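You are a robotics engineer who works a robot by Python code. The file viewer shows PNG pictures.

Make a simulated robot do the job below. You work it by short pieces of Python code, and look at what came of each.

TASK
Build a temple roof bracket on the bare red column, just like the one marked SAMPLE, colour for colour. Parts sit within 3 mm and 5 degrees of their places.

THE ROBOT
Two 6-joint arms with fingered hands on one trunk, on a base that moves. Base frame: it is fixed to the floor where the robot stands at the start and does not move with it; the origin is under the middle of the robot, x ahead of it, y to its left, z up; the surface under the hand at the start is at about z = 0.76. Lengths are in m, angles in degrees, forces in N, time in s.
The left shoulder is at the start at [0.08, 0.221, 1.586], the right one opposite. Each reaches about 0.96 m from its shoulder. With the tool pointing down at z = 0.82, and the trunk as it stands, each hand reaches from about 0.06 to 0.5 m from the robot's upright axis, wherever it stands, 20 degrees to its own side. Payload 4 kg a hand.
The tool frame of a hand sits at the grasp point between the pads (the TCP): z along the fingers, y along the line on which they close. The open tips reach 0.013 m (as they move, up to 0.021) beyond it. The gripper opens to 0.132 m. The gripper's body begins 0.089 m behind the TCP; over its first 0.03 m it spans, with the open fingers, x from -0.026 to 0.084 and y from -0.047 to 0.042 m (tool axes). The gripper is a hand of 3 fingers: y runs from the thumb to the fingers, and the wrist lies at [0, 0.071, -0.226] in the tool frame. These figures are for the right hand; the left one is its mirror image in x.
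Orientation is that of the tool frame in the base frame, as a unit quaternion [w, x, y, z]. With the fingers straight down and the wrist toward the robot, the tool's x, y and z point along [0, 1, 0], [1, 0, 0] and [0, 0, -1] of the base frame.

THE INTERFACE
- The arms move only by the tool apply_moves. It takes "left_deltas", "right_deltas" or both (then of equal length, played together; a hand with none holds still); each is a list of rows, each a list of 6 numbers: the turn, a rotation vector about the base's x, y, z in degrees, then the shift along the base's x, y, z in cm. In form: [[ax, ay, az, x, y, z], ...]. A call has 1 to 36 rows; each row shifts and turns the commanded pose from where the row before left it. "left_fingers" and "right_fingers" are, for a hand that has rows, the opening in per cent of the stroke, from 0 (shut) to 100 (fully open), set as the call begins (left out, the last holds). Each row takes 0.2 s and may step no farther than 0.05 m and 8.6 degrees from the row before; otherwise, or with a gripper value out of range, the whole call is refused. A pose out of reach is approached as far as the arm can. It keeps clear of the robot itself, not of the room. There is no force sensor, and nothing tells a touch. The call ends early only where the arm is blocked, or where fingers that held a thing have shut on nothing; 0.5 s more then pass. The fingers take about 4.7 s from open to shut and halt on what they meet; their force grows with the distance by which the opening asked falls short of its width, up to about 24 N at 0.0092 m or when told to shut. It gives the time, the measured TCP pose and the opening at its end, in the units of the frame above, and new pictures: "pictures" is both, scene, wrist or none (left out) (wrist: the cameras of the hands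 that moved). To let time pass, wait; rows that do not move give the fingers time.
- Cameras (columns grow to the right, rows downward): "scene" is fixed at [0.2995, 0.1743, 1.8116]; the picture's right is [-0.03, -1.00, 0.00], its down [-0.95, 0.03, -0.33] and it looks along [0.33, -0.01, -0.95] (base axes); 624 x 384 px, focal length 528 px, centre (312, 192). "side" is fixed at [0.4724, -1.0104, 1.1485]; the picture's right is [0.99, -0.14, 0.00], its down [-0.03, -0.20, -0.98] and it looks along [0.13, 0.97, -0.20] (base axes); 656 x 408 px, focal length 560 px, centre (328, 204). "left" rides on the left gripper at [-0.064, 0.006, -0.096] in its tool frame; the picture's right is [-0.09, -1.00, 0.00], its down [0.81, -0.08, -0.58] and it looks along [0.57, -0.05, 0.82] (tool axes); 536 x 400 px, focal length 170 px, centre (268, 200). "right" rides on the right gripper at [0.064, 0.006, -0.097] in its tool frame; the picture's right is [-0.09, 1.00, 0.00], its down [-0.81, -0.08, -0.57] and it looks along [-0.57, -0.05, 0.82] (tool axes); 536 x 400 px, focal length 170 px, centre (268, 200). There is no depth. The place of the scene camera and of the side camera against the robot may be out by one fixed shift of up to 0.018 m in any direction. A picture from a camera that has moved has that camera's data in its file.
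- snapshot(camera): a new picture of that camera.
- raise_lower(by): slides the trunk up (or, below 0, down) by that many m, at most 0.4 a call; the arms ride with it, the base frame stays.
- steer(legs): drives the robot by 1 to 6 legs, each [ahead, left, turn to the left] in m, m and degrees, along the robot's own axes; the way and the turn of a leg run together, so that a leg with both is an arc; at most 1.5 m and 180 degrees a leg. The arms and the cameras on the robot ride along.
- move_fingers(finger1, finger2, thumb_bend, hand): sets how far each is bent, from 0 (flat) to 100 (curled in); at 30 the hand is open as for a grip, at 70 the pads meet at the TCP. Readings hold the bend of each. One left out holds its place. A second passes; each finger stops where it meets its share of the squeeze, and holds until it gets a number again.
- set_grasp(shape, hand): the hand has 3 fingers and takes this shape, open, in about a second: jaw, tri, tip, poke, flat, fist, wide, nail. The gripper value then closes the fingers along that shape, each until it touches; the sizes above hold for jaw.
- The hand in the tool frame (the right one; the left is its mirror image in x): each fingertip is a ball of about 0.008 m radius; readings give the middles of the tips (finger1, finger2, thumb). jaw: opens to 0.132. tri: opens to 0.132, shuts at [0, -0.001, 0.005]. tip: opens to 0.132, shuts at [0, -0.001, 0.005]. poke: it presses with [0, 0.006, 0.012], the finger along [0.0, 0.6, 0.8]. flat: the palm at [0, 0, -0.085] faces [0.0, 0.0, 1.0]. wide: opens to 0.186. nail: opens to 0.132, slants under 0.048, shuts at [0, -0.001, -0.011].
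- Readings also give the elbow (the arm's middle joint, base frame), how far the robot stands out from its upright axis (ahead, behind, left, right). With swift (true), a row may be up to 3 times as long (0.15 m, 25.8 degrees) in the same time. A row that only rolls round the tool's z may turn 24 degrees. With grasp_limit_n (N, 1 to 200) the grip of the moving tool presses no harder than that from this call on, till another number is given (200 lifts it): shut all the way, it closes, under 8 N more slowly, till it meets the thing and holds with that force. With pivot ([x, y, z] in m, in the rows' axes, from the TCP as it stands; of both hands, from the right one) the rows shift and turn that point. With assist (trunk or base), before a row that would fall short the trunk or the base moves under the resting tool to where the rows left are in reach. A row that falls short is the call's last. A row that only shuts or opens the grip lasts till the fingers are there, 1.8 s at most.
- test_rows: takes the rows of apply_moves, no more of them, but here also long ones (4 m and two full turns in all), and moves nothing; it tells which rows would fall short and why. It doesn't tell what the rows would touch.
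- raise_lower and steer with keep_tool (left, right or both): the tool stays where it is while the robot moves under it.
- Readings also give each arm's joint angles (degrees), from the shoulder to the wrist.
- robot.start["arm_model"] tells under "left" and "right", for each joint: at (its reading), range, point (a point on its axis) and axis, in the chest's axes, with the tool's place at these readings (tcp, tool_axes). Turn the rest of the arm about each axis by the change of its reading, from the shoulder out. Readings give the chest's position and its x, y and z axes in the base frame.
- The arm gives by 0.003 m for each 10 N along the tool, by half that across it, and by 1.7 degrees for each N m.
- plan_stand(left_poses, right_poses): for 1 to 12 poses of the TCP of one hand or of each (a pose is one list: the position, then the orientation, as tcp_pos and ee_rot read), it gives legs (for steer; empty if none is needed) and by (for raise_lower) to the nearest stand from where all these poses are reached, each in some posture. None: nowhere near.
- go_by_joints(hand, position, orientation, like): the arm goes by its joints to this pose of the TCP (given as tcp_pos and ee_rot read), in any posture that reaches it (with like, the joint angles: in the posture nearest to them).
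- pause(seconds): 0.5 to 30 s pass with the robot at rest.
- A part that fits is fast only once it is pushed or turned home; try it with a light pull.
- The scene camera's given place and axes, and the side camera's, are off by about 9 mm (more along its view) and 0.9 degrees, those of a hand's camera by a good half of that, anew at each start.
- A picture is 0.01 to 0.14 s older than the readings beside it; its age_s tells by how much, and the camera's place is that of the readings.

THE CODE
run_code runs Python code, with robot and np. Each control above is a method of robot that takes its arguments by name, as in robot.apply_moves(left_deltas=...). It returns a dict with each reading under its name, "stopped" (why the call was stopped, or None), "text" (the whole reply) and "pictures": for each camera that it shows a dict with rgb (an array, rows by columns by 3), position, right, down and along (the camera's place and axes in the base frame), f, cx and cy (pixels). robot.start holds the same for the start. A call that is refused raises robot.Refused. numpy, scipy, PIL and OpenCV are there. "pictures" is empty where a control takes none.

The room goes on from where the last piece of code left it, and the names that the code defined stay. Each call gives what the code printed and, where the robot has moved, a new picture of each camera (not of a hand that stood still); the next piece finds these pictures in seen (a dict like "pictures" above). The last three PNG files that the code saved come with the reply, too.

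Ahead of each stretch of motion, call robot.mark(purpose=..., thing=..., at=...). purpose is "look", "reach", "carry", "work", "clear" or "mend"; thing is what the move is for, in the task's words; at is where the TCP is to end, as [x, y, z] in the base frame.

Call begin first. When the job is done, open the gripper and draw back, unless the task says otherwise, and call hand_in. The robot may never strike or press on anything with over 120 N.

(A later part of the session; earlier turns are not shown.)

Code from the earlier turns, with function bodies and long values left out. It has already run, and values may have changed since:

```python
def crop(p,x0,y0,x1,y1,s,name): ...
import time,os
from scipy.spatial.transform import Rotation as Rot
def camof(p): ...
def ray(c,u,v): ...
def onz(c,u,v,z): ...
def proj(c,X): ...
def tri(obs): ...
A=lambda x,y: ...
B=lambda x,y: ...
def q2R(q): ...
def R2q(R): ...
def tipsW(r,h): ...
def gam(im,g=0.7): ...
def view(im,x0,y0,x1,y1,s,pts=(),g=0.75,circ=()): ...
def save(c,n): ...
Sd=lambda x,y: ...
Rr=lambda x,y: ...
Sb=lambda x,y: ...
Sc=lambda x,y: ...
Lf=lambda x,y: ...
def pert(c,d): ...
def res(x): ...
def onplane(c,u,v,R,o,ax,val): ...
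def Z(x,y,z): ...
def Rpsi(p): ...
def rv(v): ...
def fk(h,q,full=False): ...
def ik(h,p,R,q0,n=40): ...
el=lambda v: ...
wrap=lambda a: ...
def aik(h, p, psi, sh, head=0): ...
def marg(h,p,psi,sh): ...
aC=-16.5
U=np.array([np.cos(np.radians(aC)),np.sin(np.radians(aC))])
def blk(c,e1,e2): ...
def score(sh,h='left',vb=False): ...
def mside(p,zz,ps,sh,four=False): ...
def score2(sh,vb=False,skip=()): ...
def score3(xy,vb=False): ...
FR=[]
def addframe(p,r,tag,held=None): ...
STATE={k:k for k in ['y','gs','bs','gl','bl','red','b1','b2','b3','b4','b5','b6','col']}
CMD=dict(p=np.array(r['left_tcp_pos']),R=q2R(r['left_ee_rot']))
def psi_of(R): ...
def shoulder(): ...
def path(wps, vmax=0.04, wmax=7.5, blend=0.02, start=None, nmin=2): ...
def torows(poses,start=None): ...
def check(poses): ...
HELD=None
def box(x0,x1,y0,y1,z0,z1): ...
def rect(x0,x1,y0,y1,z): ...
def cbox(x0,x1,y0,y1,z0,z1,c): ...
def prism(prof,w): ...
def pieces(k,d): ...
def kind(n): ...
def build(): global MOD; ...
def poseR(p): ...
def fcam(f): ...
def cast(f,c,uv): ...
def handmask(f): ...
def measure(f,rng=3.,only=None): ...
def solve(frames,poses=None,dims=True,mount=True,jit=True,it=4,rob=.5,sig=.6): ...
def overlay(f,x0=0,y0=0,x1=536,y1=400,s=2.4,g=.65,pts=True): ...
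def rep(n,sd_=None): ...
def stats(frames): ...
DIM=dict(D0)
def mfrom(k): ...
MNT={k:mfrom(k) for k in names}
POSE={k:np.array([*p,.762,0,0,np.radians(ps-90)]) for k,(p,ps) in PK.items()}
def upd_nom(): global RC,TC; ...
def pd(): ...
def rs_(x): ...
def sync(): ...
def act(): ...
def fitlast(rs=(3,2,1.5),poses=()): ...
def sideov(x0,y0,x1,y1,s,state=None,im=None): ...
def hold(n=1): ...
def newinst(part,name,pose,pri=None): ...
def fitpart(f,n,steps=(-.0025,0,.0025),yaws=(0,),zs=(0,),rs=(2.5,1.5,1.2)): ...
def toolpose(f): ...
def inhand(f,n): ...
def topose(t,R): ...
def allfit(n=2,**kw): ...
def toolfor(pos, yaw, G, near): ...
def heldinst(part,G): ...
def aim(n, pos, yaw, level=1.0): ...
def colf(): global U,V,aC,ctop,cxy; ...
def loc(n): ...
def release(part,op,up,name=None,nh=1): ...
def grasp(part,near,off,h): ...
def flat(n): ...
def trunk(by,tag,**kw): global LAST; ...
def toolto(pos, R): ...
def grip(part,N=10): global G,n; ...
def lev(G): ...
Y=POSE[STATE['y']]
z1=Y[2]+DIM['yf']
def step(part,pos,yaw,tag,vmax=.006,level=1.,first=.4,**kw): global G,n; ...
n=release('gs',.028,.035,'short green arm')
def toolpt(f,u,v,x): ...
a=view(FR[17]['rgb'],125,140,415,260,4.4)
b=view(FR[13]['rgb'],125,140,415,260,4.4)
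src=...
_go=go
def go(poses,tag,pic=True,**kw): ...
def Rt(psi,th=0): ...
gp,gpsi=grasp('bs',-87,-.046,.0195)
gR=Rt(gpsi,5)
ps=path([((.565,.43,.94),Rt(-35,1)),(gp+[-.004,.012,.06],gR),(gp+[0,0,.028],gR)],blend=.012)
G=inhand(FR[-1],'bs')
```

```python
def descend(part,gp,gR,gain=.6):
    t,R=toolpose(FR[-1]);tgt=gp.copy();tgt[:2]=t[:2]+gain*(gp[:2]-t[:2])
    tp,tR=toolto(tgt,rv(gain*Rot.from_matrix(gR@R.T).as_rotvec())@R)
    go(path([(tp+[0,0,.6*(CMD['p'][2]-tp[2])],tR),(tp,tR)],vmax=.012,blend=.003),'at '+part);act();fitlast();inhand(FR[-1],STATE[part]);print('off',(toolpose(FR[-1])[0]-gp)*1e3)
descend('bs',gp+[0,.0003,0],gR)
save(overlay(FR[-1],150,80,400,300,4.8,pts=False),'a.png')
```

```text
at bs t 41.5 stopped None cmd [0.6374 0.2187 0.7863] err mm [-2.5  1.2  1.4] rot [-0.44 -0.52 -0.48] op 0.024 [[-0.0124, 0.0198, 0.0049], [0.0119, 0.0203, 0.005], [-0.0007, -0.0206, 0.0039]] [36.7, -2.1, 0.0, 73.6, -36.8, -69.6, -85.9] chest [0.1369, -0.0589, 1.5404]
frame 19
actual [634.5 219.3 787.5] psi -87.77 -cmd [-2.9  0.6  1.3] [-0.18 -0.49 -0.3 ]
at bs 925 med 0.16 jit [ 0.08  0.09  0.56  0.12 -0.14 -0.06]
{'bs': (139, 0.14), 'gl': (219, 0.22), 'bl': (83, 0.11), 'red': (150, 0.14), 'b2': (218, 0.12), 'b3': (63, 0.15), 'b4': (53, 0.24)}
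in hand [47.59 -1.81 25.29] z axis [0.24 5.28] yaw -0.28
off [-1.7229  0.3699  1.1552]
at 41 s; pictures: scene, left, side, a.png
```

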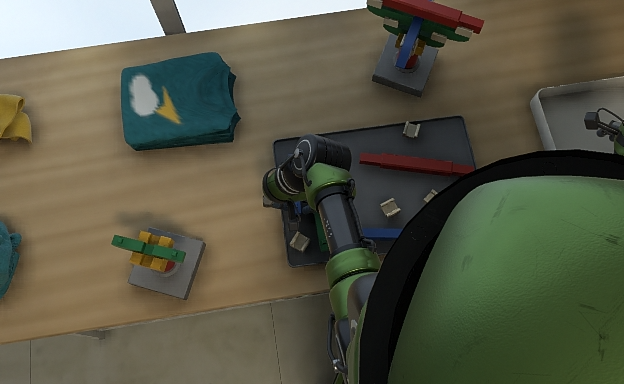

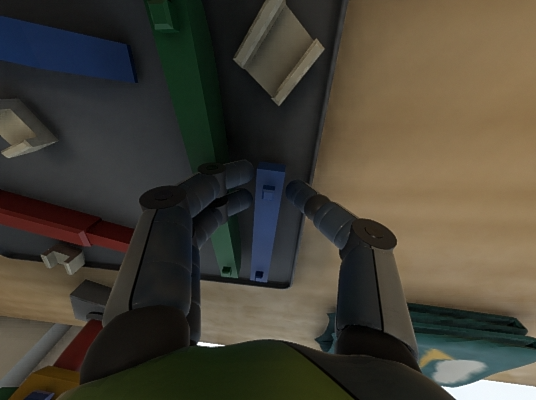

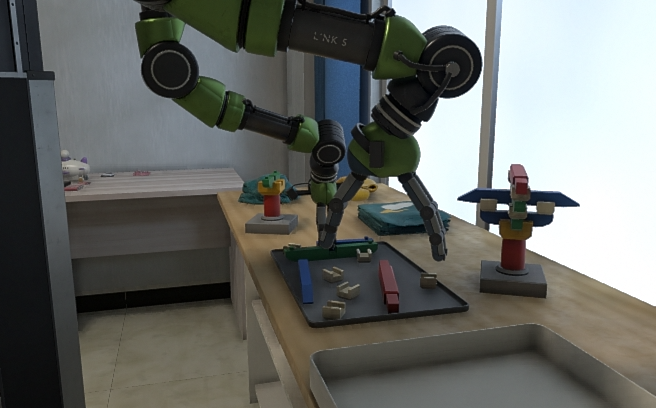

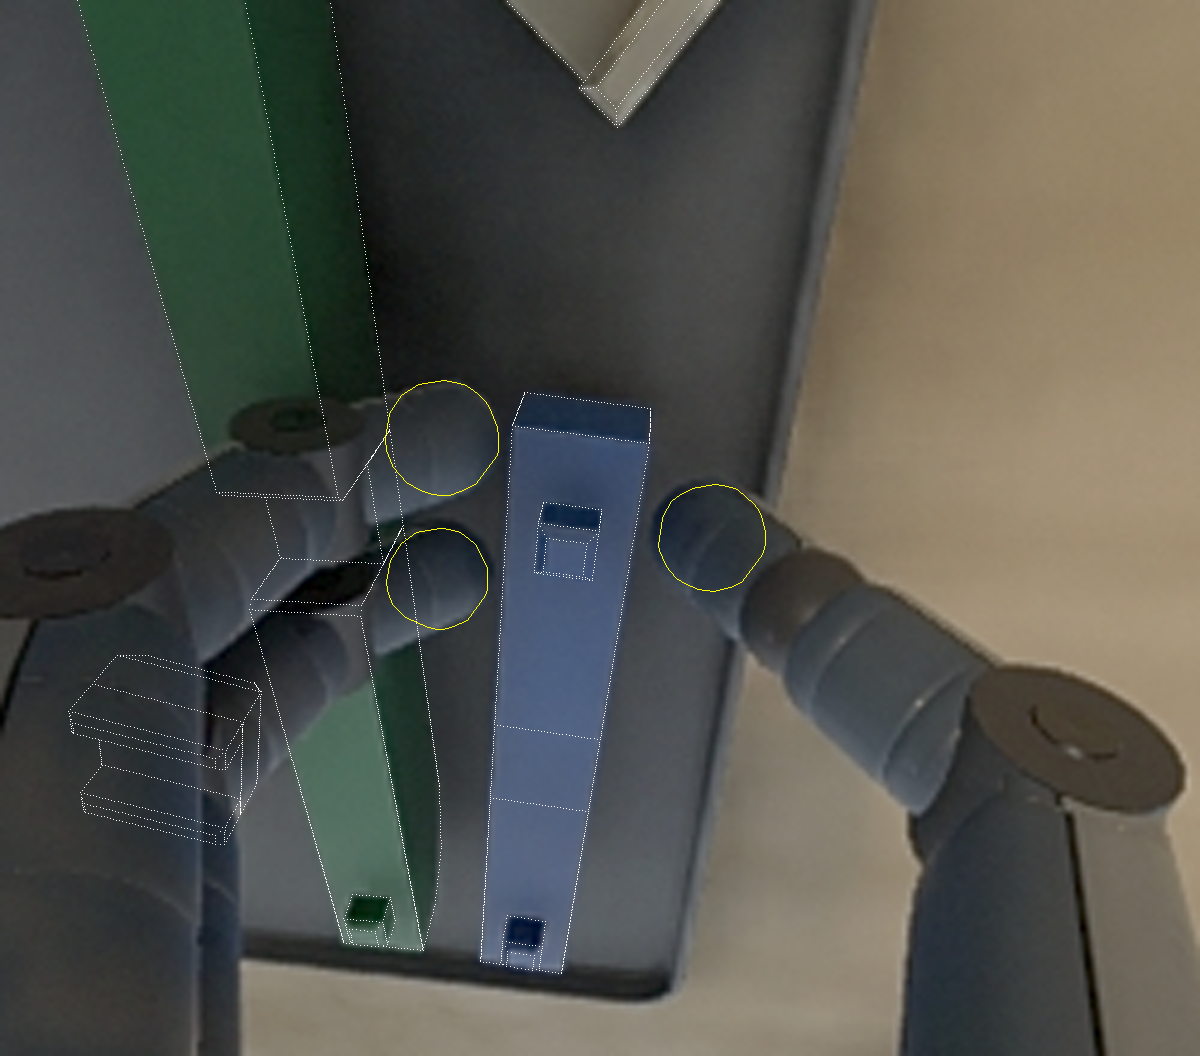

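```python
t_,R_=toolpose(FR[-1]);CH=dict(p=t_.copy(),R=R_.copy());LOG=[(CH['p'].copy(),CH['R'].copy(),1.5407)];FR[-1]['log']=0
TZ=1.5407
_go2=go
def go(poses,tag,**kw):
    for row in torows(poses):
        CH['p']=CH['p']+np.array(row[3:])/100;CH['R']=rv(np.radians(row[:3]))@CH['R'];LOG.append((CH['p'].copy(),CH['R'].copy(),TZ))
    k=len(FR);r=_go2(poses,tag,**kw)
    if len(FR)>k: FR[-1]['log']=len(LOG)-1
    return r
grip('bs',12)
save(overlay(FR[-1],150,80,400,300,4.8,pts=False),'a.png')
```

```text
grip bs t 42.7 stopped None cmd [0.6345 0.2193 0.7875] err mm [ 0.3 -1.4  0.6] rot [-0.27  0.08 -0.19] op 0.0157 [[-0.0125, 0.0149, 0.0049], [0.0119, 0.0137, 0.0048], [-0.0005, -0.016, 0.0031]] [36.6, -2.1, 0.0, 73.5, -36.9, -69.7, -85.8] chest [0.1368, -0.0589, 1.5404]
frame 20
actual [635.1 218.8 788.1] psi -87.82 -cmd [ 0.6 -0.5  0.6] [-0.13  0.09 -0.06]
grip bs 800 med 0.16 jit [-0.01 -1.4   0.85  0.05 -0.03 -0.06]
{'gl': (225, 0.22), 'bl': (86, 0.12), 'red': (152, 0.13), 'b2': (221, 0.15), 'b3': (64, 0.15), 'b4': (52, 0.19)}
bs@g20   [682.15 220.2  762.11] [0.18 0.6  2.37] 
in hand [47.68 -2.17 24.55] z axis [0.78 5.51] yaw -0.21
at 43 s; pictures: scene, left, side, a.png
```

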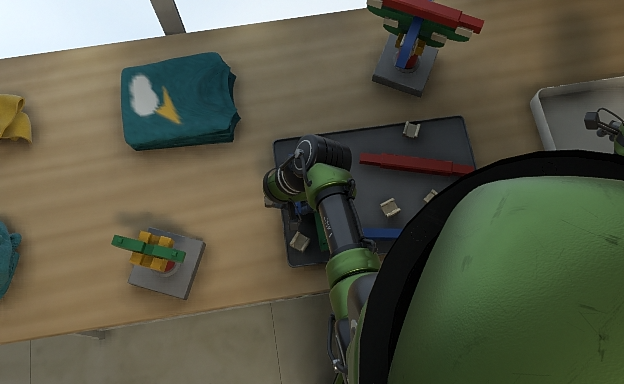

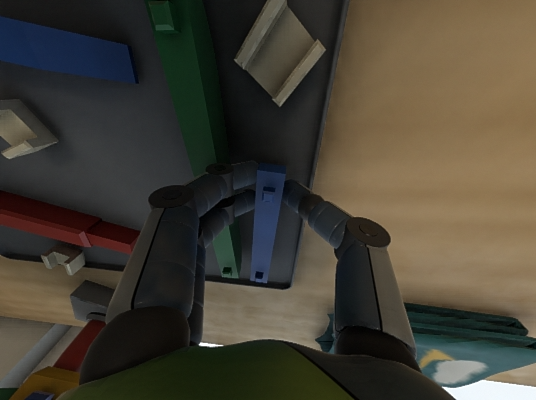

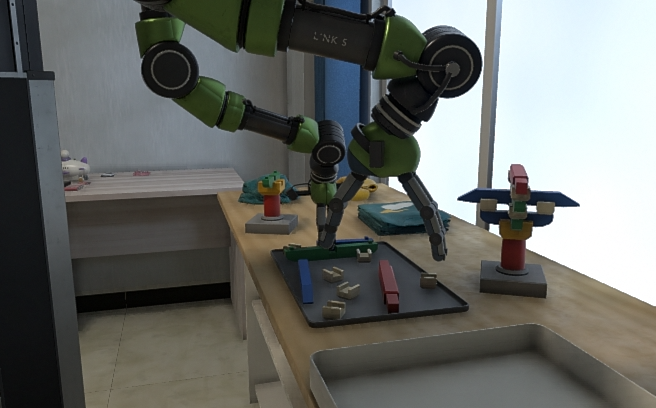

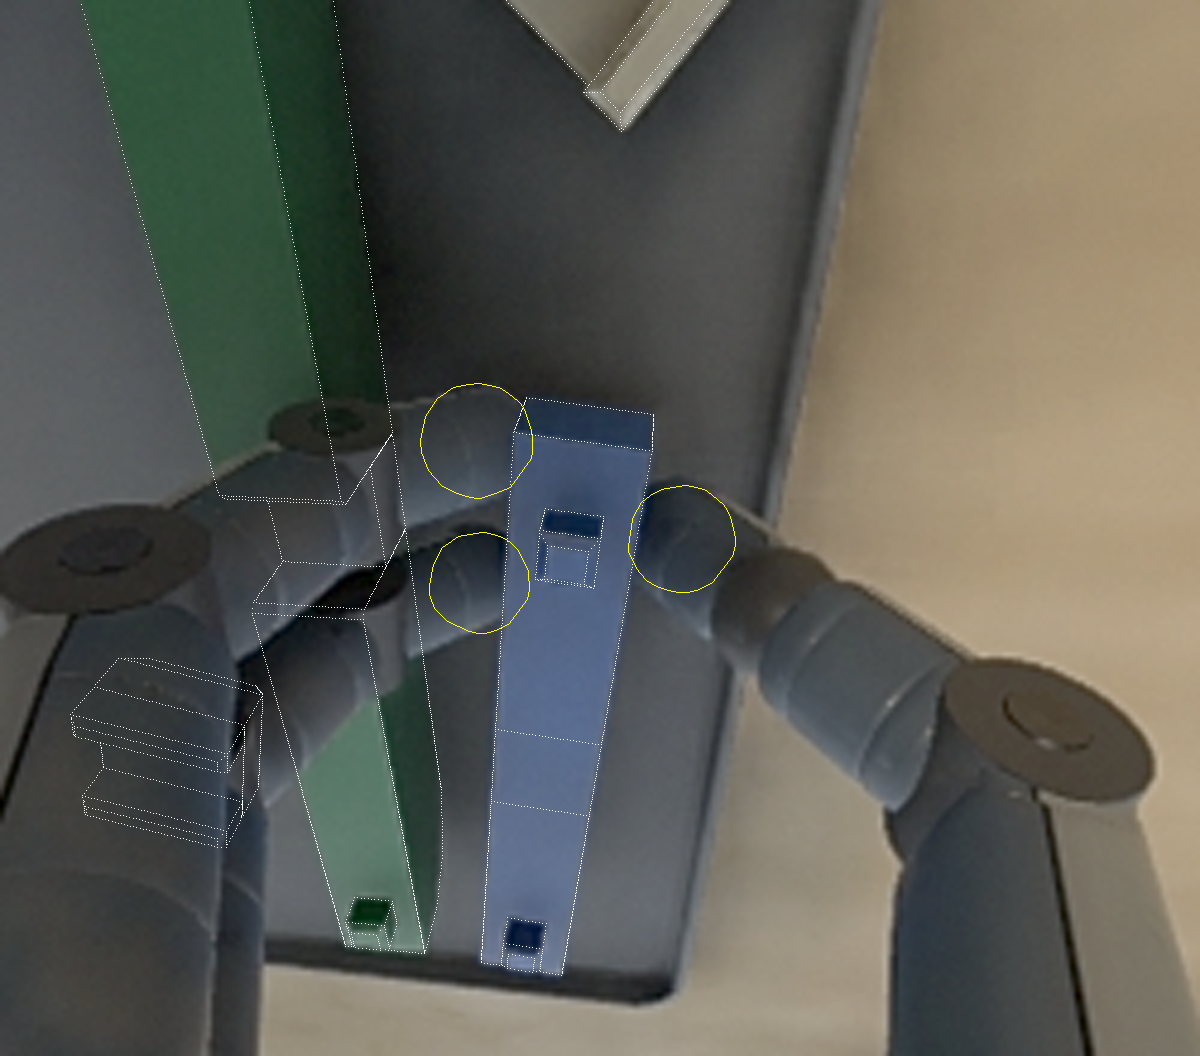

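```python
def levG(f,n):
    p=POSE[n].copy();t,R=toolpose(f);return R.T@(p[:3]-t),R.T@rv([0,0,p[5]])
def carry(part,wps,tag,blend=.012,**kw):
    global G,n
    ps=path(wps,blend=blend);tr=robot.test_rows(left_deltas=torows(ps))['text']
    if not tr.startswith('every'): print(tr);check(ps);raise Exception('reach')
    go(ps,tag,**kw);act();n=heldinst(part,G);f=FR[-1]
    f['use']=[v for v in f['state'].values() if v!=n];fitlast();del f['use']
    fitpart(f,n,steps=(0,),zs=(0,-.0015),rs=(4,3,2,1.5));fitlast(rs=(1.5,1.3),poses=[n]);G=inhand(f,n);loc(n)
Y=POSE[STATE['y']];GS=POSE[STATE['gs']];tgt=(Y[:2]+GS[:2])/2;z1=(Y[2]+DIM['yf']+GS[2])/2
tp,tR=toolto(*toolfor([*tgt,z1+.038],np.degrees(Y[5])+.3,levG(FR[-1],n),-107))
robot.mark(purpose="carry",thing="short blue arm across the green arm",at=[float(v) for v in tp-[0,0,.038]])
carry('bs',[(CMD['p']+[0,.003,.06],CMD['R']),(tp+[.04,-.11,.015],tR),(tp+[0,0,.016],tR),(tp,tR)],'bs over')
save(overlay(FR[-1],150,100,400,320,4.8,pts=False),'a.png')
save(sideov(225,130,325,230,10),'b.png')
```

```text
bs over t 45.6 stopped None cmd [0.4825 0.4898 0.9399] err mm [-1.7 -2.1 -1.2] rot [0.13 0.38 0.05] op 0.0156 [[-0.0125, 0.0149, 0.0049], [0.0119, 0.0137, 0.0048], [-0.0005, -0.016, 0.0031]] [89.9, -1.6, 0.0, 99.2, -5.9, -63.3, -169.7] chest [0.138, -0.0574, 1.5409]
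frame 21
actual [481.3 486.9 939.9] psi -106.67 -cmd [-1.2 -2.9 -0. ] [0.19 0.39 0.07]
bs over 275 med 0.15 jit [ 1.7  -0.56 -0.99 -0.03 -0.03 -0.04]
{'y@p9': (9, 0.25), 'gs@p17': (8, 0.4), 'gl': (13, 0.15), 'bl': (82, 0.11), 'red': (29, 0.2), 'b2': (4, 0.06), 'b3': (11, 0.13), 'b5': (10, 0.3), 'b6': (14, 0.18), 'col': (95, 0.13)}
bs over 382 med 0.14 jit [ 1.64 -0.53 -0.97 -0.02 -0.02 -0.04]
{'y@p9': (8, 0.25), 'gs@p17': (8, 0.43), 'bs@h21': (110, 0.14), 'gl': (13, 0.14), 'bl': (82, 0.11), 'red': (29, 0.2), 'b2': (4, 0.06), 'b3': (11, 0.14), 'b5': (10, 0.3), 'b6': (12, 0.13), 'col': (95, 0.13)}
bs@h21   [526.21 474.89 914.88] [  0.06   1.55 -16.37] ('sd', array([0.6 , 0.72, 0.64, 1.55, 0.58, 0.1 ]))
in hand [47.59 -2.15 25.19] z axis [1.35 4.84] yaw -0.41
bs@h21 u,v,h mm [-0.78 -1.09 61.7 ] tilt about u,v [-0.4  1.5] yaw 0.77
at 46 s; pictures: scene, left, side, a.png, b.png
```

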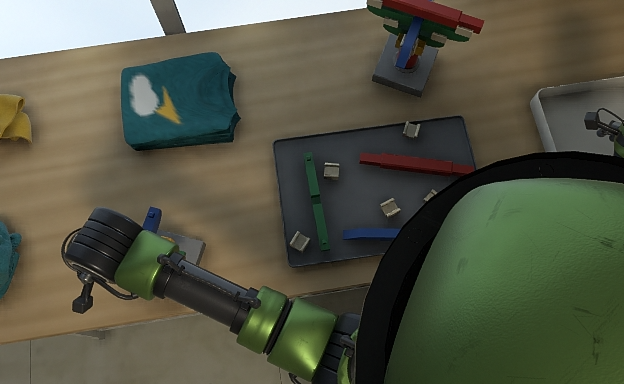

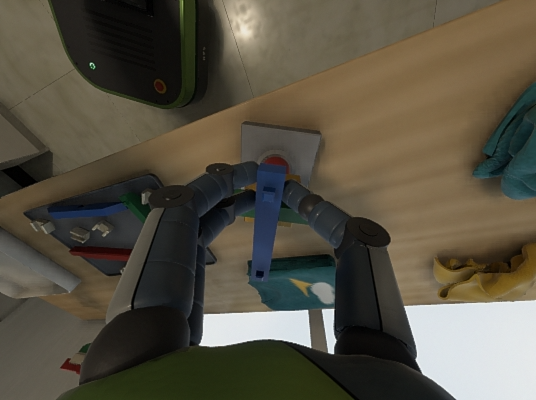

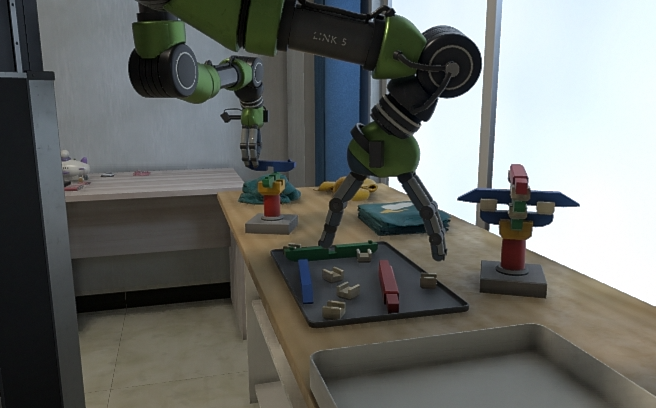

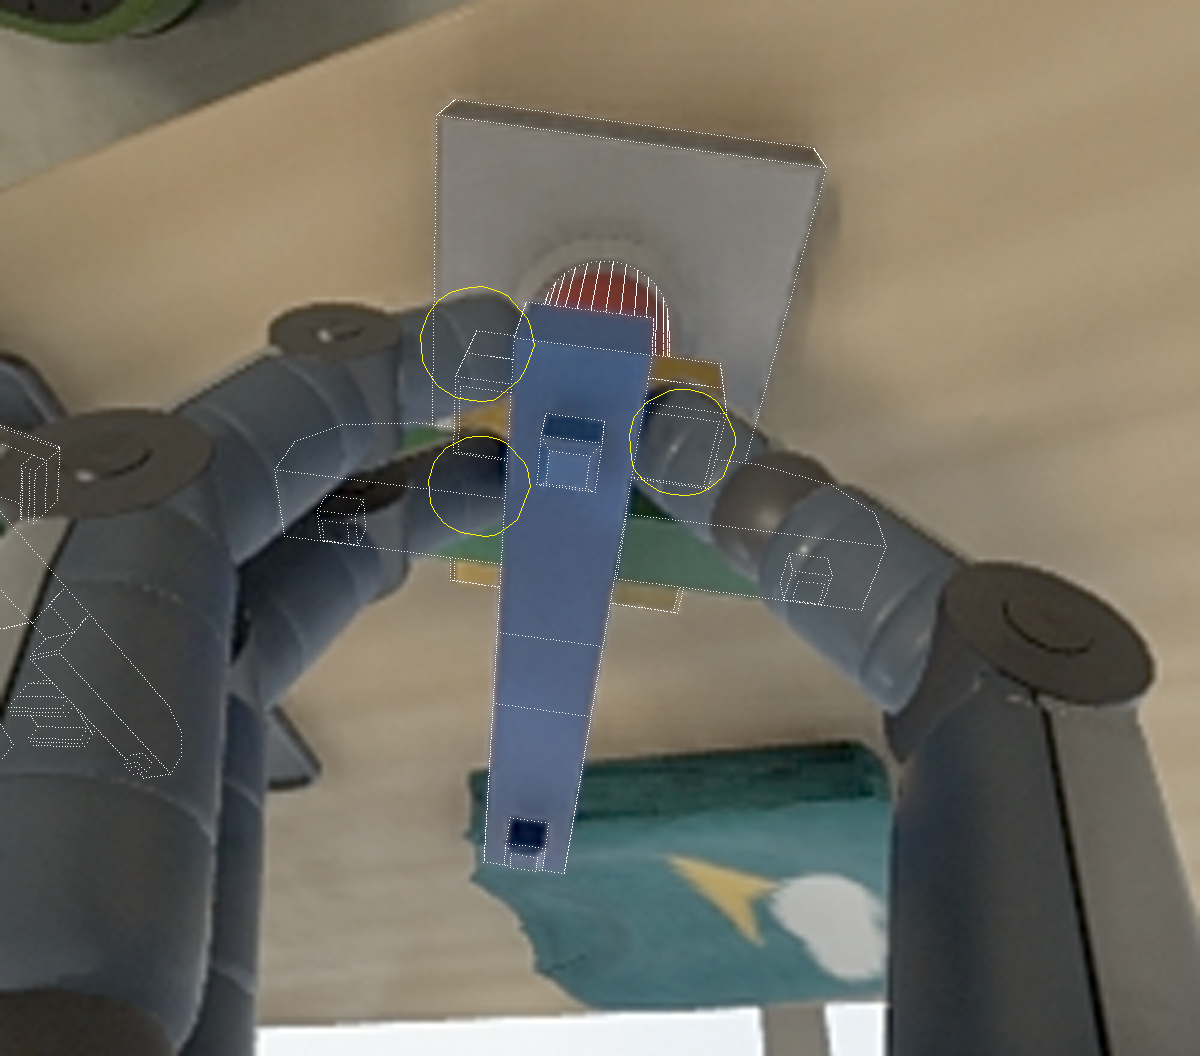

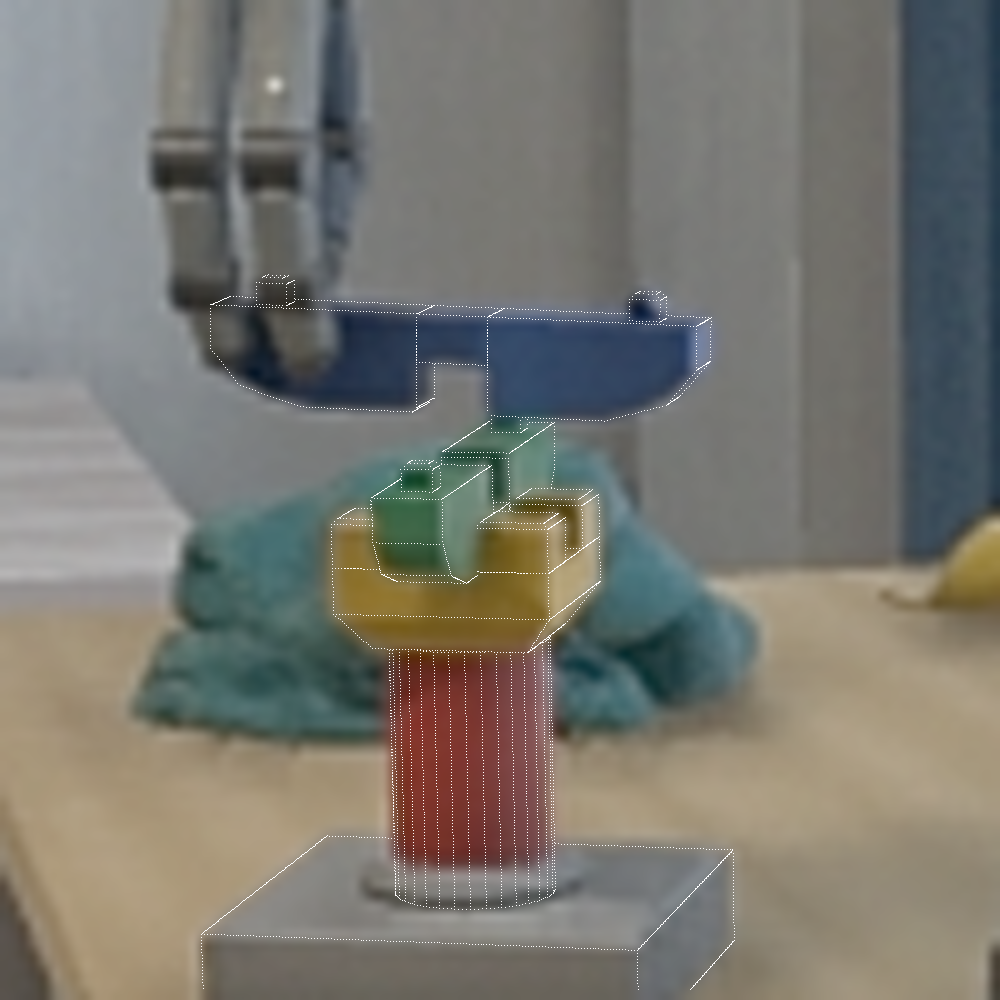

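```python
HP=[.01,.01,.01,.012,.012,.2]
def heldinst(part,G):
    f=FR[-1];t,R=toolpose(f);n='%s@h%d'%(part,len(FR)-1);newinst(part,n,topose(t+R@G[0],R@G[1]),HP);return n
sd_=allfit(1);loc(n);loc(STATE['y']);loc(STATE['gs']);print(RC@MNT['left'][:3])
Y=POSE[STATE['y']];GS=POSE[STATE['gs']];tgt=(Y[:2]+GS[:2])/2;z1=(Y[2]+DIM['yf']+GS[2])/2
def part_gain(n,tgt,g): return POSE[n][:2]+g*(np.array(tgt)-POSE[n][:2])
step('bs',[*part_gain(n,tgt,.6),z1+.0275],np.degrees(Y[5])+.3,'bs near',level=.8)
```

```text
bs@h21 u,v,h mm [-0.48 -0.92 61.57] tilt about u,v [-0.24  1.3 ] yaw 0.73
y@p9 u,v,h mm [ 0.2  -0.25  0.54] tilt about u,v [-0.05 -0.02] yaw 0.25
gs@p17 u,v,h mm [ 0.3   0.28 22.76] tilt about u,v [ 0.02 -0.01] yaw 1.41
[-0.0003  0.0006 -0.0042]
bs near t 46.6 stopped None cmd [0.4815 0.4875 0.9279] err mm [ 0.8  4.  -0.6] rot [-0.04 -0.46  0.1 ] op 0.0156 [[-0.0125, 0.0149, 0.0049], [0.0119, 0.0137, 0.0048], [-0.0005, -0.016, 0.0031]] [90.6, -1.5, 0.0, 97.0, -4.4, -60.5, -170.2] chest [0.138, -0.0572, 1.5409]
frame 22
actual [482.9 490.6 927. ] psi -106.79 -cmd [ 1.4  3.1 -0.9] [ 0.03 -0.4   0.17]
bs near 413 med 0.12 jit [ 0.25 -0.03 -0.93  0.03  0.03 -0.03]
{'y@p9': (7, 0.22), 'gs@p17': (20, 0.09), 'bs@h22': (112, 0.13), 'gl': (18, 0.12), 'bl': (80, 0.11), 'red': (32, 0.2), 'b2': (9, 0.09), 'b3': (12, 0.1), 'b5': (9, 0.19), 'b6': (13, 0.18), 'col': (101, 0.12)}
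bs@h22   [528.14 477.34 903.61] [  0.01   0.07 -16.34] ('sd', array([0.53, 0.37, 0.56, 0.63, 0.35, 0.11]))
in hand [47.26 -2.09 24.96] z axis [1.26 4.84] yaw -0.42
bs@h22 u,v,h mm [ 0.15  2.43 50.14] tilt about u,v [-0.01  0.07] yaw 0.74
at 47 s; pictures: scene, left, side
```

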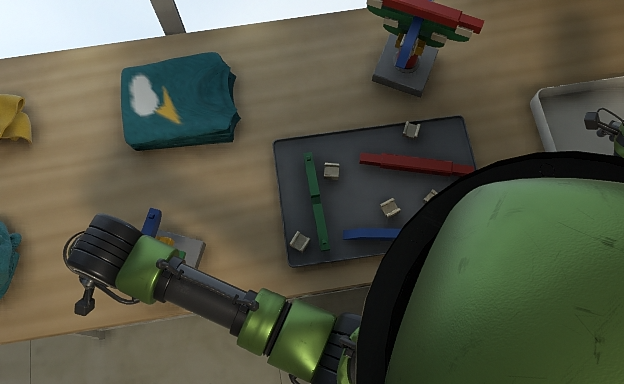

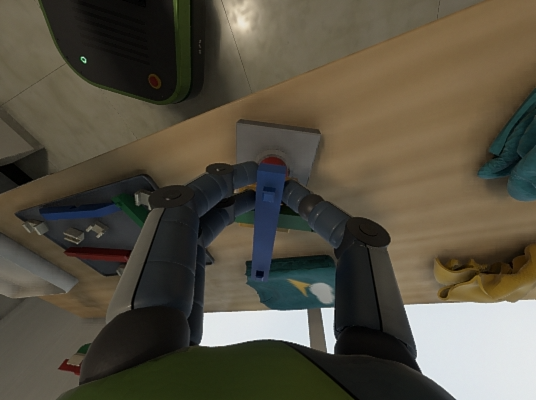

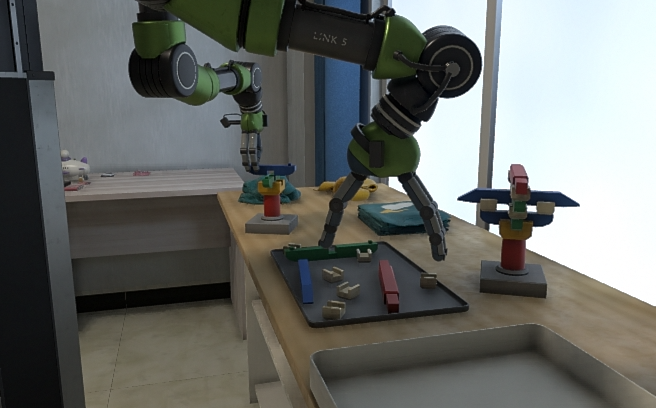

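```python
SH=shoulder()
def qof(p,R,tz): return aik('left',p,R,np.array([SH[0],SH[1],tz]),-26)['q'][[0,1,3,4,5,6]]
def jlog(k0=0):
    fl={f['log']:f for f in FR if 'log' in f};qp=None
    for i,(p,R,tz) in enumerate(LOG):
        q=qof(p,R,tz)
        if i>=k0 and any(i+j in fl for j in range(4)):
            print(i,'dq',np.round(q-qp,2) if qp is not None else '', ('   '+fl[i]['tag'],'err',np.round(qof(*toolpose(fl[i]),tz)-q,2),np.round((toolpose(fl[i])[0]-p)*1e3,1)) if i in fl else '')
        qp=q
jlog()
print()
for a,b in zip(FR[2:],FR[3:]):
    tza=1.586 if FR.index(a)<10 else 1.5407 if False else None
```

```text
0 dq  ('   at bs', 'err', array([-0.04,  0.  ,  0.05, -0.05, -0.05,  0.03]), array([0.2, 0. , 0.3]))
1 dq [0. 0. 0. 0. 0. 0.] ('   grip bs', 'err', array([-0.13, -0.  , -0.01, -0.05, -0.09,  0.12]), array([-0. , -0.5, -0. ]))
10 dq [ 5.96  2.94 -2.49  3.52  0.96 -6.5 ] 
11 dq [ 5.22  3.49 -3.39  3.09  0.79 -5.53] 
12 dq [ 3.9   3.25 -3.68  2.35  0.92 -4.12] 
13 dq [ 0.57  0.46 -2.84  0.24  2.42 -0.35] ('   bs over', 'err', array([-0.26, -0.34,  0.62, -0.55, -0.29,  0.26]), array([-0.9, -2. ,  1.6]))
14 dq [ 0.65 -0.13 -0.69  1.4   1.23 -0.67] 
15 dq [ 0.    0.   -0.6  -0.03  0.6   0.05] 
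16 dq [ 0.    0.01 -0.61 -0.03  0.6   0.05] ('   bs near', 'err', array([-0.1 , -0.07,  0.18, -0.35,  0.09,  0.41]), array([0.1, 0.4, 0.8]))

Traceback (most recent call last):
  File "code41", line 14, in <module>
    tza=1.586 if FR.index(a)<10 else 1.5407 if False else None
                 ~~~~~~~~^^^
ValueError: The truth value of an array with more than one element is ambiguous. Use a.any() or a.all()
at 47 s; pictures: none, as the robot has not moved
```

```python
cum=np.zeros(6)
for i in range(3,len(FR)):
    a,b=FR[i-1],FR[i];tza=1.586 if i-1<10 else 1.541;tzb=1.586 if i<10 else 1.541
    ta,Ra=toolpose(a);tb,Rb=toolpose(b)
    dp=b['cmd']['p']-a['tcp'];dR=b['cmd']['R']@a['R'].T
    qa=qof(ta,Ra,tza);qc=qof(ta+dp,dR@Ra,tzb);qb=qof(tb,Rb,tzb);cum+=qb-qc
    print(b['tag'].ljust(9),'cmd dq',np.round(qc-qa,2),'err',np.round(qb-qc,2),'cum',np.round(cum,2),'read-act',np.round(np.array(b['q'])[[0,1,3,4,5,6]]-qb,1))
```

```text
at y      cmd dq [  0.27   8.28 -23.87  -0.89  15.7   -0.84] err [ 0.06 -1.77  3.33  0.08 -1.17  0.17] cum [ 0.06 -1.77  3.33  0.08 -1.17  0.17] read-act [-0.  -1.5  3.2 -0.1 -1.2 -0.3]
grip y    cmd dq [-0.06  1.88 -3.69 -0.05  1.41 -0.25] err [ 0.01 -1.84  3.6   0.08 -1.32  0.32] cum [ 0.07 -3.61  6.93  0.16 -2.49  0.5 ] read-act [ 0.  -1.5  3.1 -0.1 -1.2 -0.3]
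carry y   cmd dq [ 34.28 -11.3   36.8  -27.8  -11.93 -48.19] err [ 0.27  0.39 -0.25  0.05 -0.27 -0.42] cum [ 0.34 -3.22  6.68  0.21 -2.76  0.08] read-act [ 0.3 -0.6  1.2 -0.1  0.  -0.7]
over col  cmd dq [ 13.96   7.6   -9.74  -5.14  11.52 -12.48] err [ 0.24 -0.   -0.34 -0.01  0.8   0.07] cum [ 0.58 -3.23  6.35  0.2  -1.96  0.15] read-act [ 0.3 -0.3  1.  -0.1 -0.1 -0.7]
y near    cmd dq [-0.18  0.69 -2.36  0.06  1.05  1.1 ] err [-0.18 -0.28  0.54  0.04 -0.09 -0.14] cum [ 0.4  -3.51  6.89  0.24 -2.05  0.  ] read-act [ 0.2 -0.4  1.  -0.1 -0.  -0.4]
y down    cmd dq [ 0.12  1.24 -4.25  0.05  2.25  1.79] err [-0.16 -0.12  0.34  0.07 -0.42  0.21] cum [ 0.24 -3.63  7.23  0.31 -2.46  0.22] read-act [ 0.3 -0.2  0.8  0.   0.  -0.6]
above y   cmd dq [ 0.03 -2.65 11.56 -0.52 -7.26 -5.27] err [-0.2   0.17 -0.53  0.17  0.24  0.36] cum [ 0.04 -3.47  6.7   0.49 -2.22  0.58] read-act [ 0.2 -0.3  1.  -0.  -0.1 -0.6]
hover gs  cmd dq [-60.35  -2.89  -5.89  17.4   62.06 -84.88] err [ 0.13 -0.17  0.59 -0.   -0.69 -0.19] cum [ 0.17 -3.64  7.29  0.48 -2.91  0.39] read-act [-0.2 -0.8  1.8  0.4 -0.5 -0.4]
at gs     cmd dq [  0.     3.14 -10.84  -3.83   7.65   4.64] err [ 0.22 -0.52  0.88  1.16  0.12 -1.18] cum [ 0.39 -4.16  8.17  1.64 -2.79 -0.79] read-act [-0.1 -1.1  2.2  0.7 -0.7 -0.8]
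grip gs   cmd dq [-0.03  0.05 -0.08 -0.19  0.04  0.2 ] err [ 0.05  0.01 -0.13  0.12  0.08 -0.16] cum [ 0.45 -4.14  8.04  1.76 -2.71 -0.95] read-act [-0.1 -1.1  2.2  0.7 -0.7 -0.9]
gs over   cmd dq [ 61.1    3.19  20.35 -16.4  -75.03  75.7 ] err [ 0.17 -0.31  0.63  0.1  -0.29 -0.26] cum [ 0.62 -4.45  8.68  1.87 -2.99 -1.22] read-act [ 0.2 -0.2  1.  -0.  -0.1 -0.6]
gs mouth  cmd dq [ 0.53  0.84 -3.22  1.29  1.93  0.69] err [-0.21  0.5  -0.84 -0.13 -0.04  0.39] cum [ 0.41 -3.96  7.83  1.74 -3.04 -0.83] read-act [ 0.2 -0.4  1.2 -0.1 -0.1 -0.7]
gs in     cmd dq [ 0.08 -0.03 -1.35  0.13  1.12  0.77] err [ 0.07 -0.    0.04  0.07  0.14 -0.09] cum [ 0.48 -3.96  7.87  1.81 -2.9  -0.92] read-act [ 0.2 -0.3  1.1 -0.1 -0.1 -0.5]
gs seat   cmd dq [-0.04  0.07 -0.78  0.08  0.48  0.52] err [-0.04 -0.26  0.83 -0.25 -0.32 -0.28] cum [ 0.43 -4.22  8.7   1.56 -3.22 -1.21] read-act [ 0.2 -0.2  1.   0.  -0.  -0.6]
above gs  cmd dq [-0.   -0.72  6.89 -0.92 -4.96 -3.81] err [-0.03  0.13 -0.75  0.21  0.4   0.25] cum [ 0.4  -4.09  7.95  1.77 -2.82 -0.95] read-act [ 0.3 -0.3  1.1  0.  -0.  -0.5]
hover bs  cmd dq [-41.29 -18.56   2.73   0.91  31.65 -13.7 ] err [-0.12  0.59 -0.81  0.11 -0.22  0.25] cum [ 0.28 -3.51  7.14  1.88 -3.04 -0.7 ] read-act [ 0.1 -0.6  1.2  0.1  0.  -0.4]
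at bs     cmd dq [ 0.11  1.53 -6.43 -1.05  4.19  3.02] err [ 0.43 -0.73  1.07  0.27  0.51 -0.73] cum [ 0.72 -4.23  8.21  2.15 -2.54 -1.43] read-act [ 0.1 -0.6  1.3  0.2  0.  -0.5]
grip bs   cmd dq [-0.01  0.01 -0.01 -0.01 -0.02  0.02] err [-0.07 -0.02 -0.05  0.01 -0.01  0.07] cum [ 0.64 -4.25  8.16  2.16 -2.55 -1.36] read-act [ 0.1 -0.6  1.3  0.1 -0.  -0.5]
bs over   cmd dq [ 53.13   0.06  26.03  30.98   6.85 -83.83] err [-0.19 -0.23  0.51 -0.46 -0.33  0.17] cum [ 0.45 -4.48  8.67  1.69 -2.88 -1.18] read-act [ 0.5  0.   0.4  0.6 -0.2 -0.7]
bs near   cmd dq [ 0.65 -0.13 -1.88  1.32  2.43 -0.52] err [ 0.16  0.28 -0.46  0.22  0.37  0.11] cum [ 0.62 -4.2   8.21  1.91 -2.51 -1.08] read-act [ 0.4 -0.   0.6  0.5 -0.2 -0.8]
at 47 s; pictures: none, as the robot has not moved
```

```python
_go3=go
def go(poses,tag,pad=None,**kw):
    if pad is None: pad=2 if len(poses)>1 and kw.get('pic',True) else 0
    if 'right' in kw: kw['right']=kw['right']+[[0.]*6]*pad
    return _go3(poses+[poses[-1]]*pad,tag,**kw)
def choff(f=None):
    f=f or FR[-1];t,R=toolpose(f);p,Rc,_=LOG[f['log']];print('chain offset',np.round((t-p)*1e3,1),np.round(np.degrees(Rot.from_matrix(R@Rc.T).as_rotvec()),2))
step('bs',[*tgt,z1+.0165],np.degrees(Y[5])+.3,'bs mouth',level=0,first=.05,vmax=.004);choff()
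save(sideov(225,130,325,230,10),'b.png')
```

```text
bs mouth t 47.9 stopped None cmd [0.4824 0.4884 0.9163] err mm [-0.2 -0.1 -0.9] rot [-0.04  0.15 -0.23] op 0.0156 [[-0.0125, 0.0149, 0.0049], [0.0119, 0.0137, 0.0048], [-0.0005, -0.016, 0.0031]] [90.5, -1.9, 0.0, 95.4, -4.3, -58.6, -170.4] chest [0.138, -0.0573, 1.5409]
frame 23
actual [481.2 488.4 915.4] psi -107.26 -cmd [-1.1 -0.  -0.9] [ 0.01  0.15 -0.29]
bs mouth 435 med 0.13 jit [-0.17  0.81 -0.08 -0.07  0.03 -0.01]
{'y@p9': (13, 0.2), 'gs@p17': (29, 0.11), 'bs@h23': (108, 0.11), 'gl': (19, 0.12), 'bl': (87, 0.12), 'red': (31, 0.26), 'b2': (8, 0.13), 'b3': (14, 0.09), 'b5': (11, 0.16), 'b6': (12, 0.19), 'col': (103, 0.13)}
bs@h23   [527.43 474.04 891.87] [  0.     0.29 -16.8 ] ('sd', array([0.51, 0.35, 0.52, 0.6 , 0.34, 0.1 ]))
in hand [47.13 -2.04 25.07] z axis [1.43 4.78] yaw -0.45
bs@h23 u,v,h mm [ 0.43 -0.94 38.4 ] tilt about u,v [-0.08  0.28] yaw 0.27
chain offset [ 0.2 -0.3 -0.1] [ 0.26  0.05 -0.04]
at 48 s; pictures: scene, left, side, b.png
```

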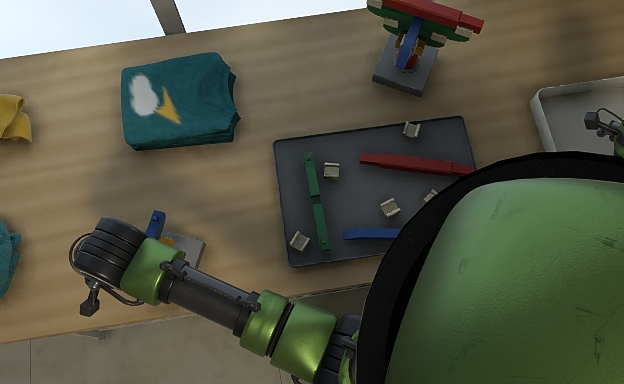

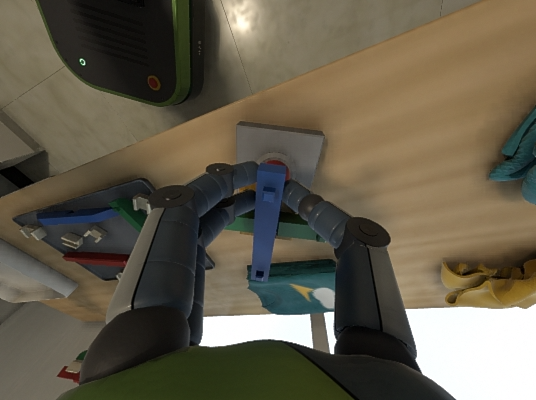

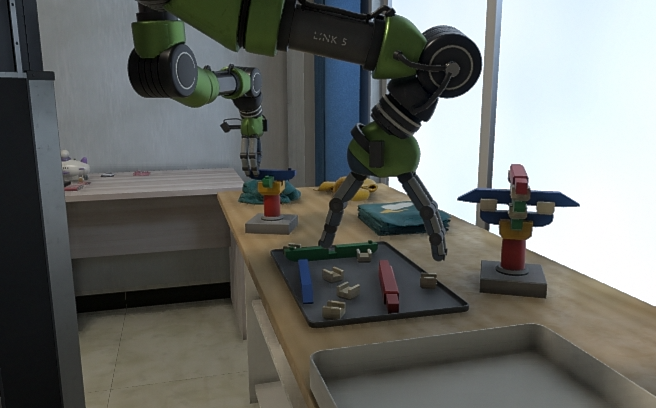

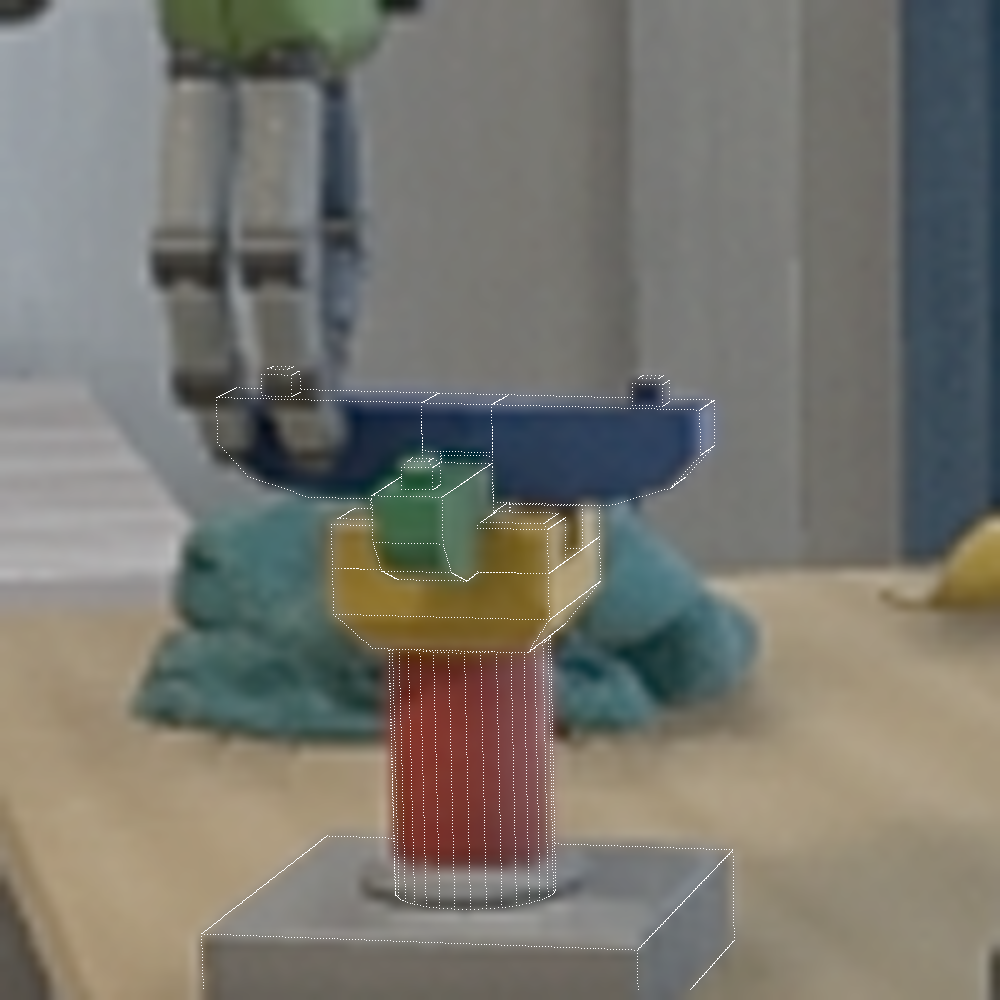

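```python
step('bs',[*part_gain(n,tgt,.8),z1+.007],np.degrees(Y[5])+.3,'bs in',level=0,first=.05,vmax=.003);choff()
```

```text
bs in t 49.2 stopped None cmd [0.4813 0.4889 0.907 ] err mm [0.6 0.3 1.6] rot [-0.04  0.02  0.12] op 0.0156 [[-0.0125, 0.0149, 0.0049], [0.0119, 0.0137, 0.0048], [-0.0005, -0.016, 0.0031]] [90.4, -1.5, 0.0, 93.8, -4.8, -57.5, -169.7] chest [0.1379, -0.0574, 1.5409]
frame 24
actual [482.  489.  907.9] psi -106.77 -cmd [0.7 0.1 0.9] [-0.12  0.19  0.2 ]
bs in 443 med 0.14 jit [ 0.19  0.48 -0.1  -0.06  0.06  0.02]
{'y@p9': (9, 0.28), 'gs@p17': (32, 0.13), 'bs@h24': (112, 0.13), 'gl': (21, 0.08), 'bl': (86, 0.12), 'red': (32, 0.23), 'b2': (8, 0.08), 'b3': (15, 0.09), 'b5': (10, 0.13), 'b6': (14, 0.25), 'col': (104, 0.14)}
bs@h24   [527.96 475.05 884.32] [ -0.19   0.16 -16.88] ('sd', array([0.52, 0.36, 0.53, 0.62, 0.35, 0.11]))
in hand [47.21 -1.6  24.76] z axis [1.09 4.76] yaw 0.12
bs@h24 u,v,h mm [ 0.65  0.18 30.84] tilt about u,v [-0.23  0.1 ] yaw 0.2
chain offset [0.8 0.2 0.6] [0.18 0.24 0.15]
at 49 s; pictures: scene, left, side
```

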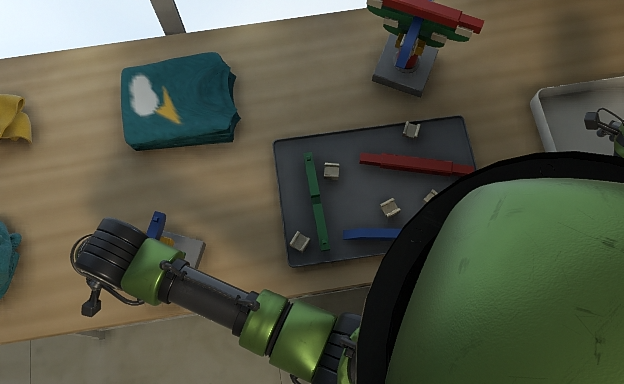

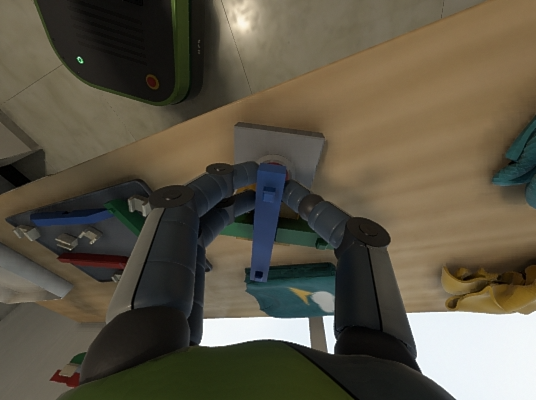

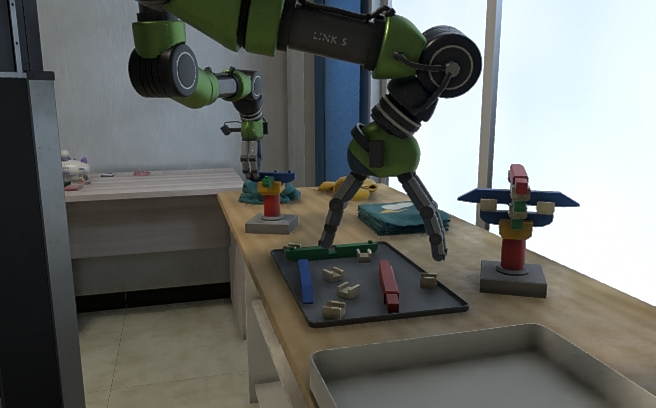

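```python
step('bs',[*part_gain(n,tgt,.4),z1+.0003],np.degrees(POSE[n][5]),'bs seat',level=0,first=.3,vmax=.003);choff()
```

```text
bs seat t 50.4 stopped None cmd [0.4818 0.489  0.9003] err mm [-0.   0.5 -0.1] rot [ 0.07 -0.17 -0.08] op 0.0162 [[-0.0119, 0.0144, 0.005], [0.0119, 0.0137, 0.0048], [-0.0005, -0.016, 0.0031]] [90.5, -1.5, 0.0, 92.4, -4.8, -56.1, -169.6] chest [0.138, -0.0574, 1.5409]
frame 25
actual [480.4 488.7 900.6] psi -106.83 -cmd [-1.4 -0.3  0.2] [ 0.05 -0.09 -0.05]
bs seat 456 med 0.15 jit [ 0.95  0.55  1.19 -0.13  0.04 -0.06]
{'y@p9': (3, 0.56), 'gs@p17': (36, 0.28), 'bs@h25': (111, 0.1), 'gl': (22, 0.15), 'bl': (88, 0.11), 'red': (35, 0.29), 'b2': (11, 0.16), 'b3': (15, 0.1), 'b5': (11, 0.16), 'b6': (16, 0.26), 'col': (108, 0.17)}
bs@h25   [527.47 475.61 876.43] [ -0.1    0.04 -16.77] ('sd', array([0.59, 0.34, 0.56, 0.61, 0.36, 0.1 ]))
in hand [47.05 -1.98 24.38] z axis [1.14 4.85] yaw 0.02
bs@h25 u,v,h mm [ 0.01  0.57 22.96] tilt about u,v [-0.11  0.01] yaw 0.31
chain offset [ 0.4  0.4 -0.2] [0.17 0.11 0.16]
at 50 s; pictures: scene, left, side
```

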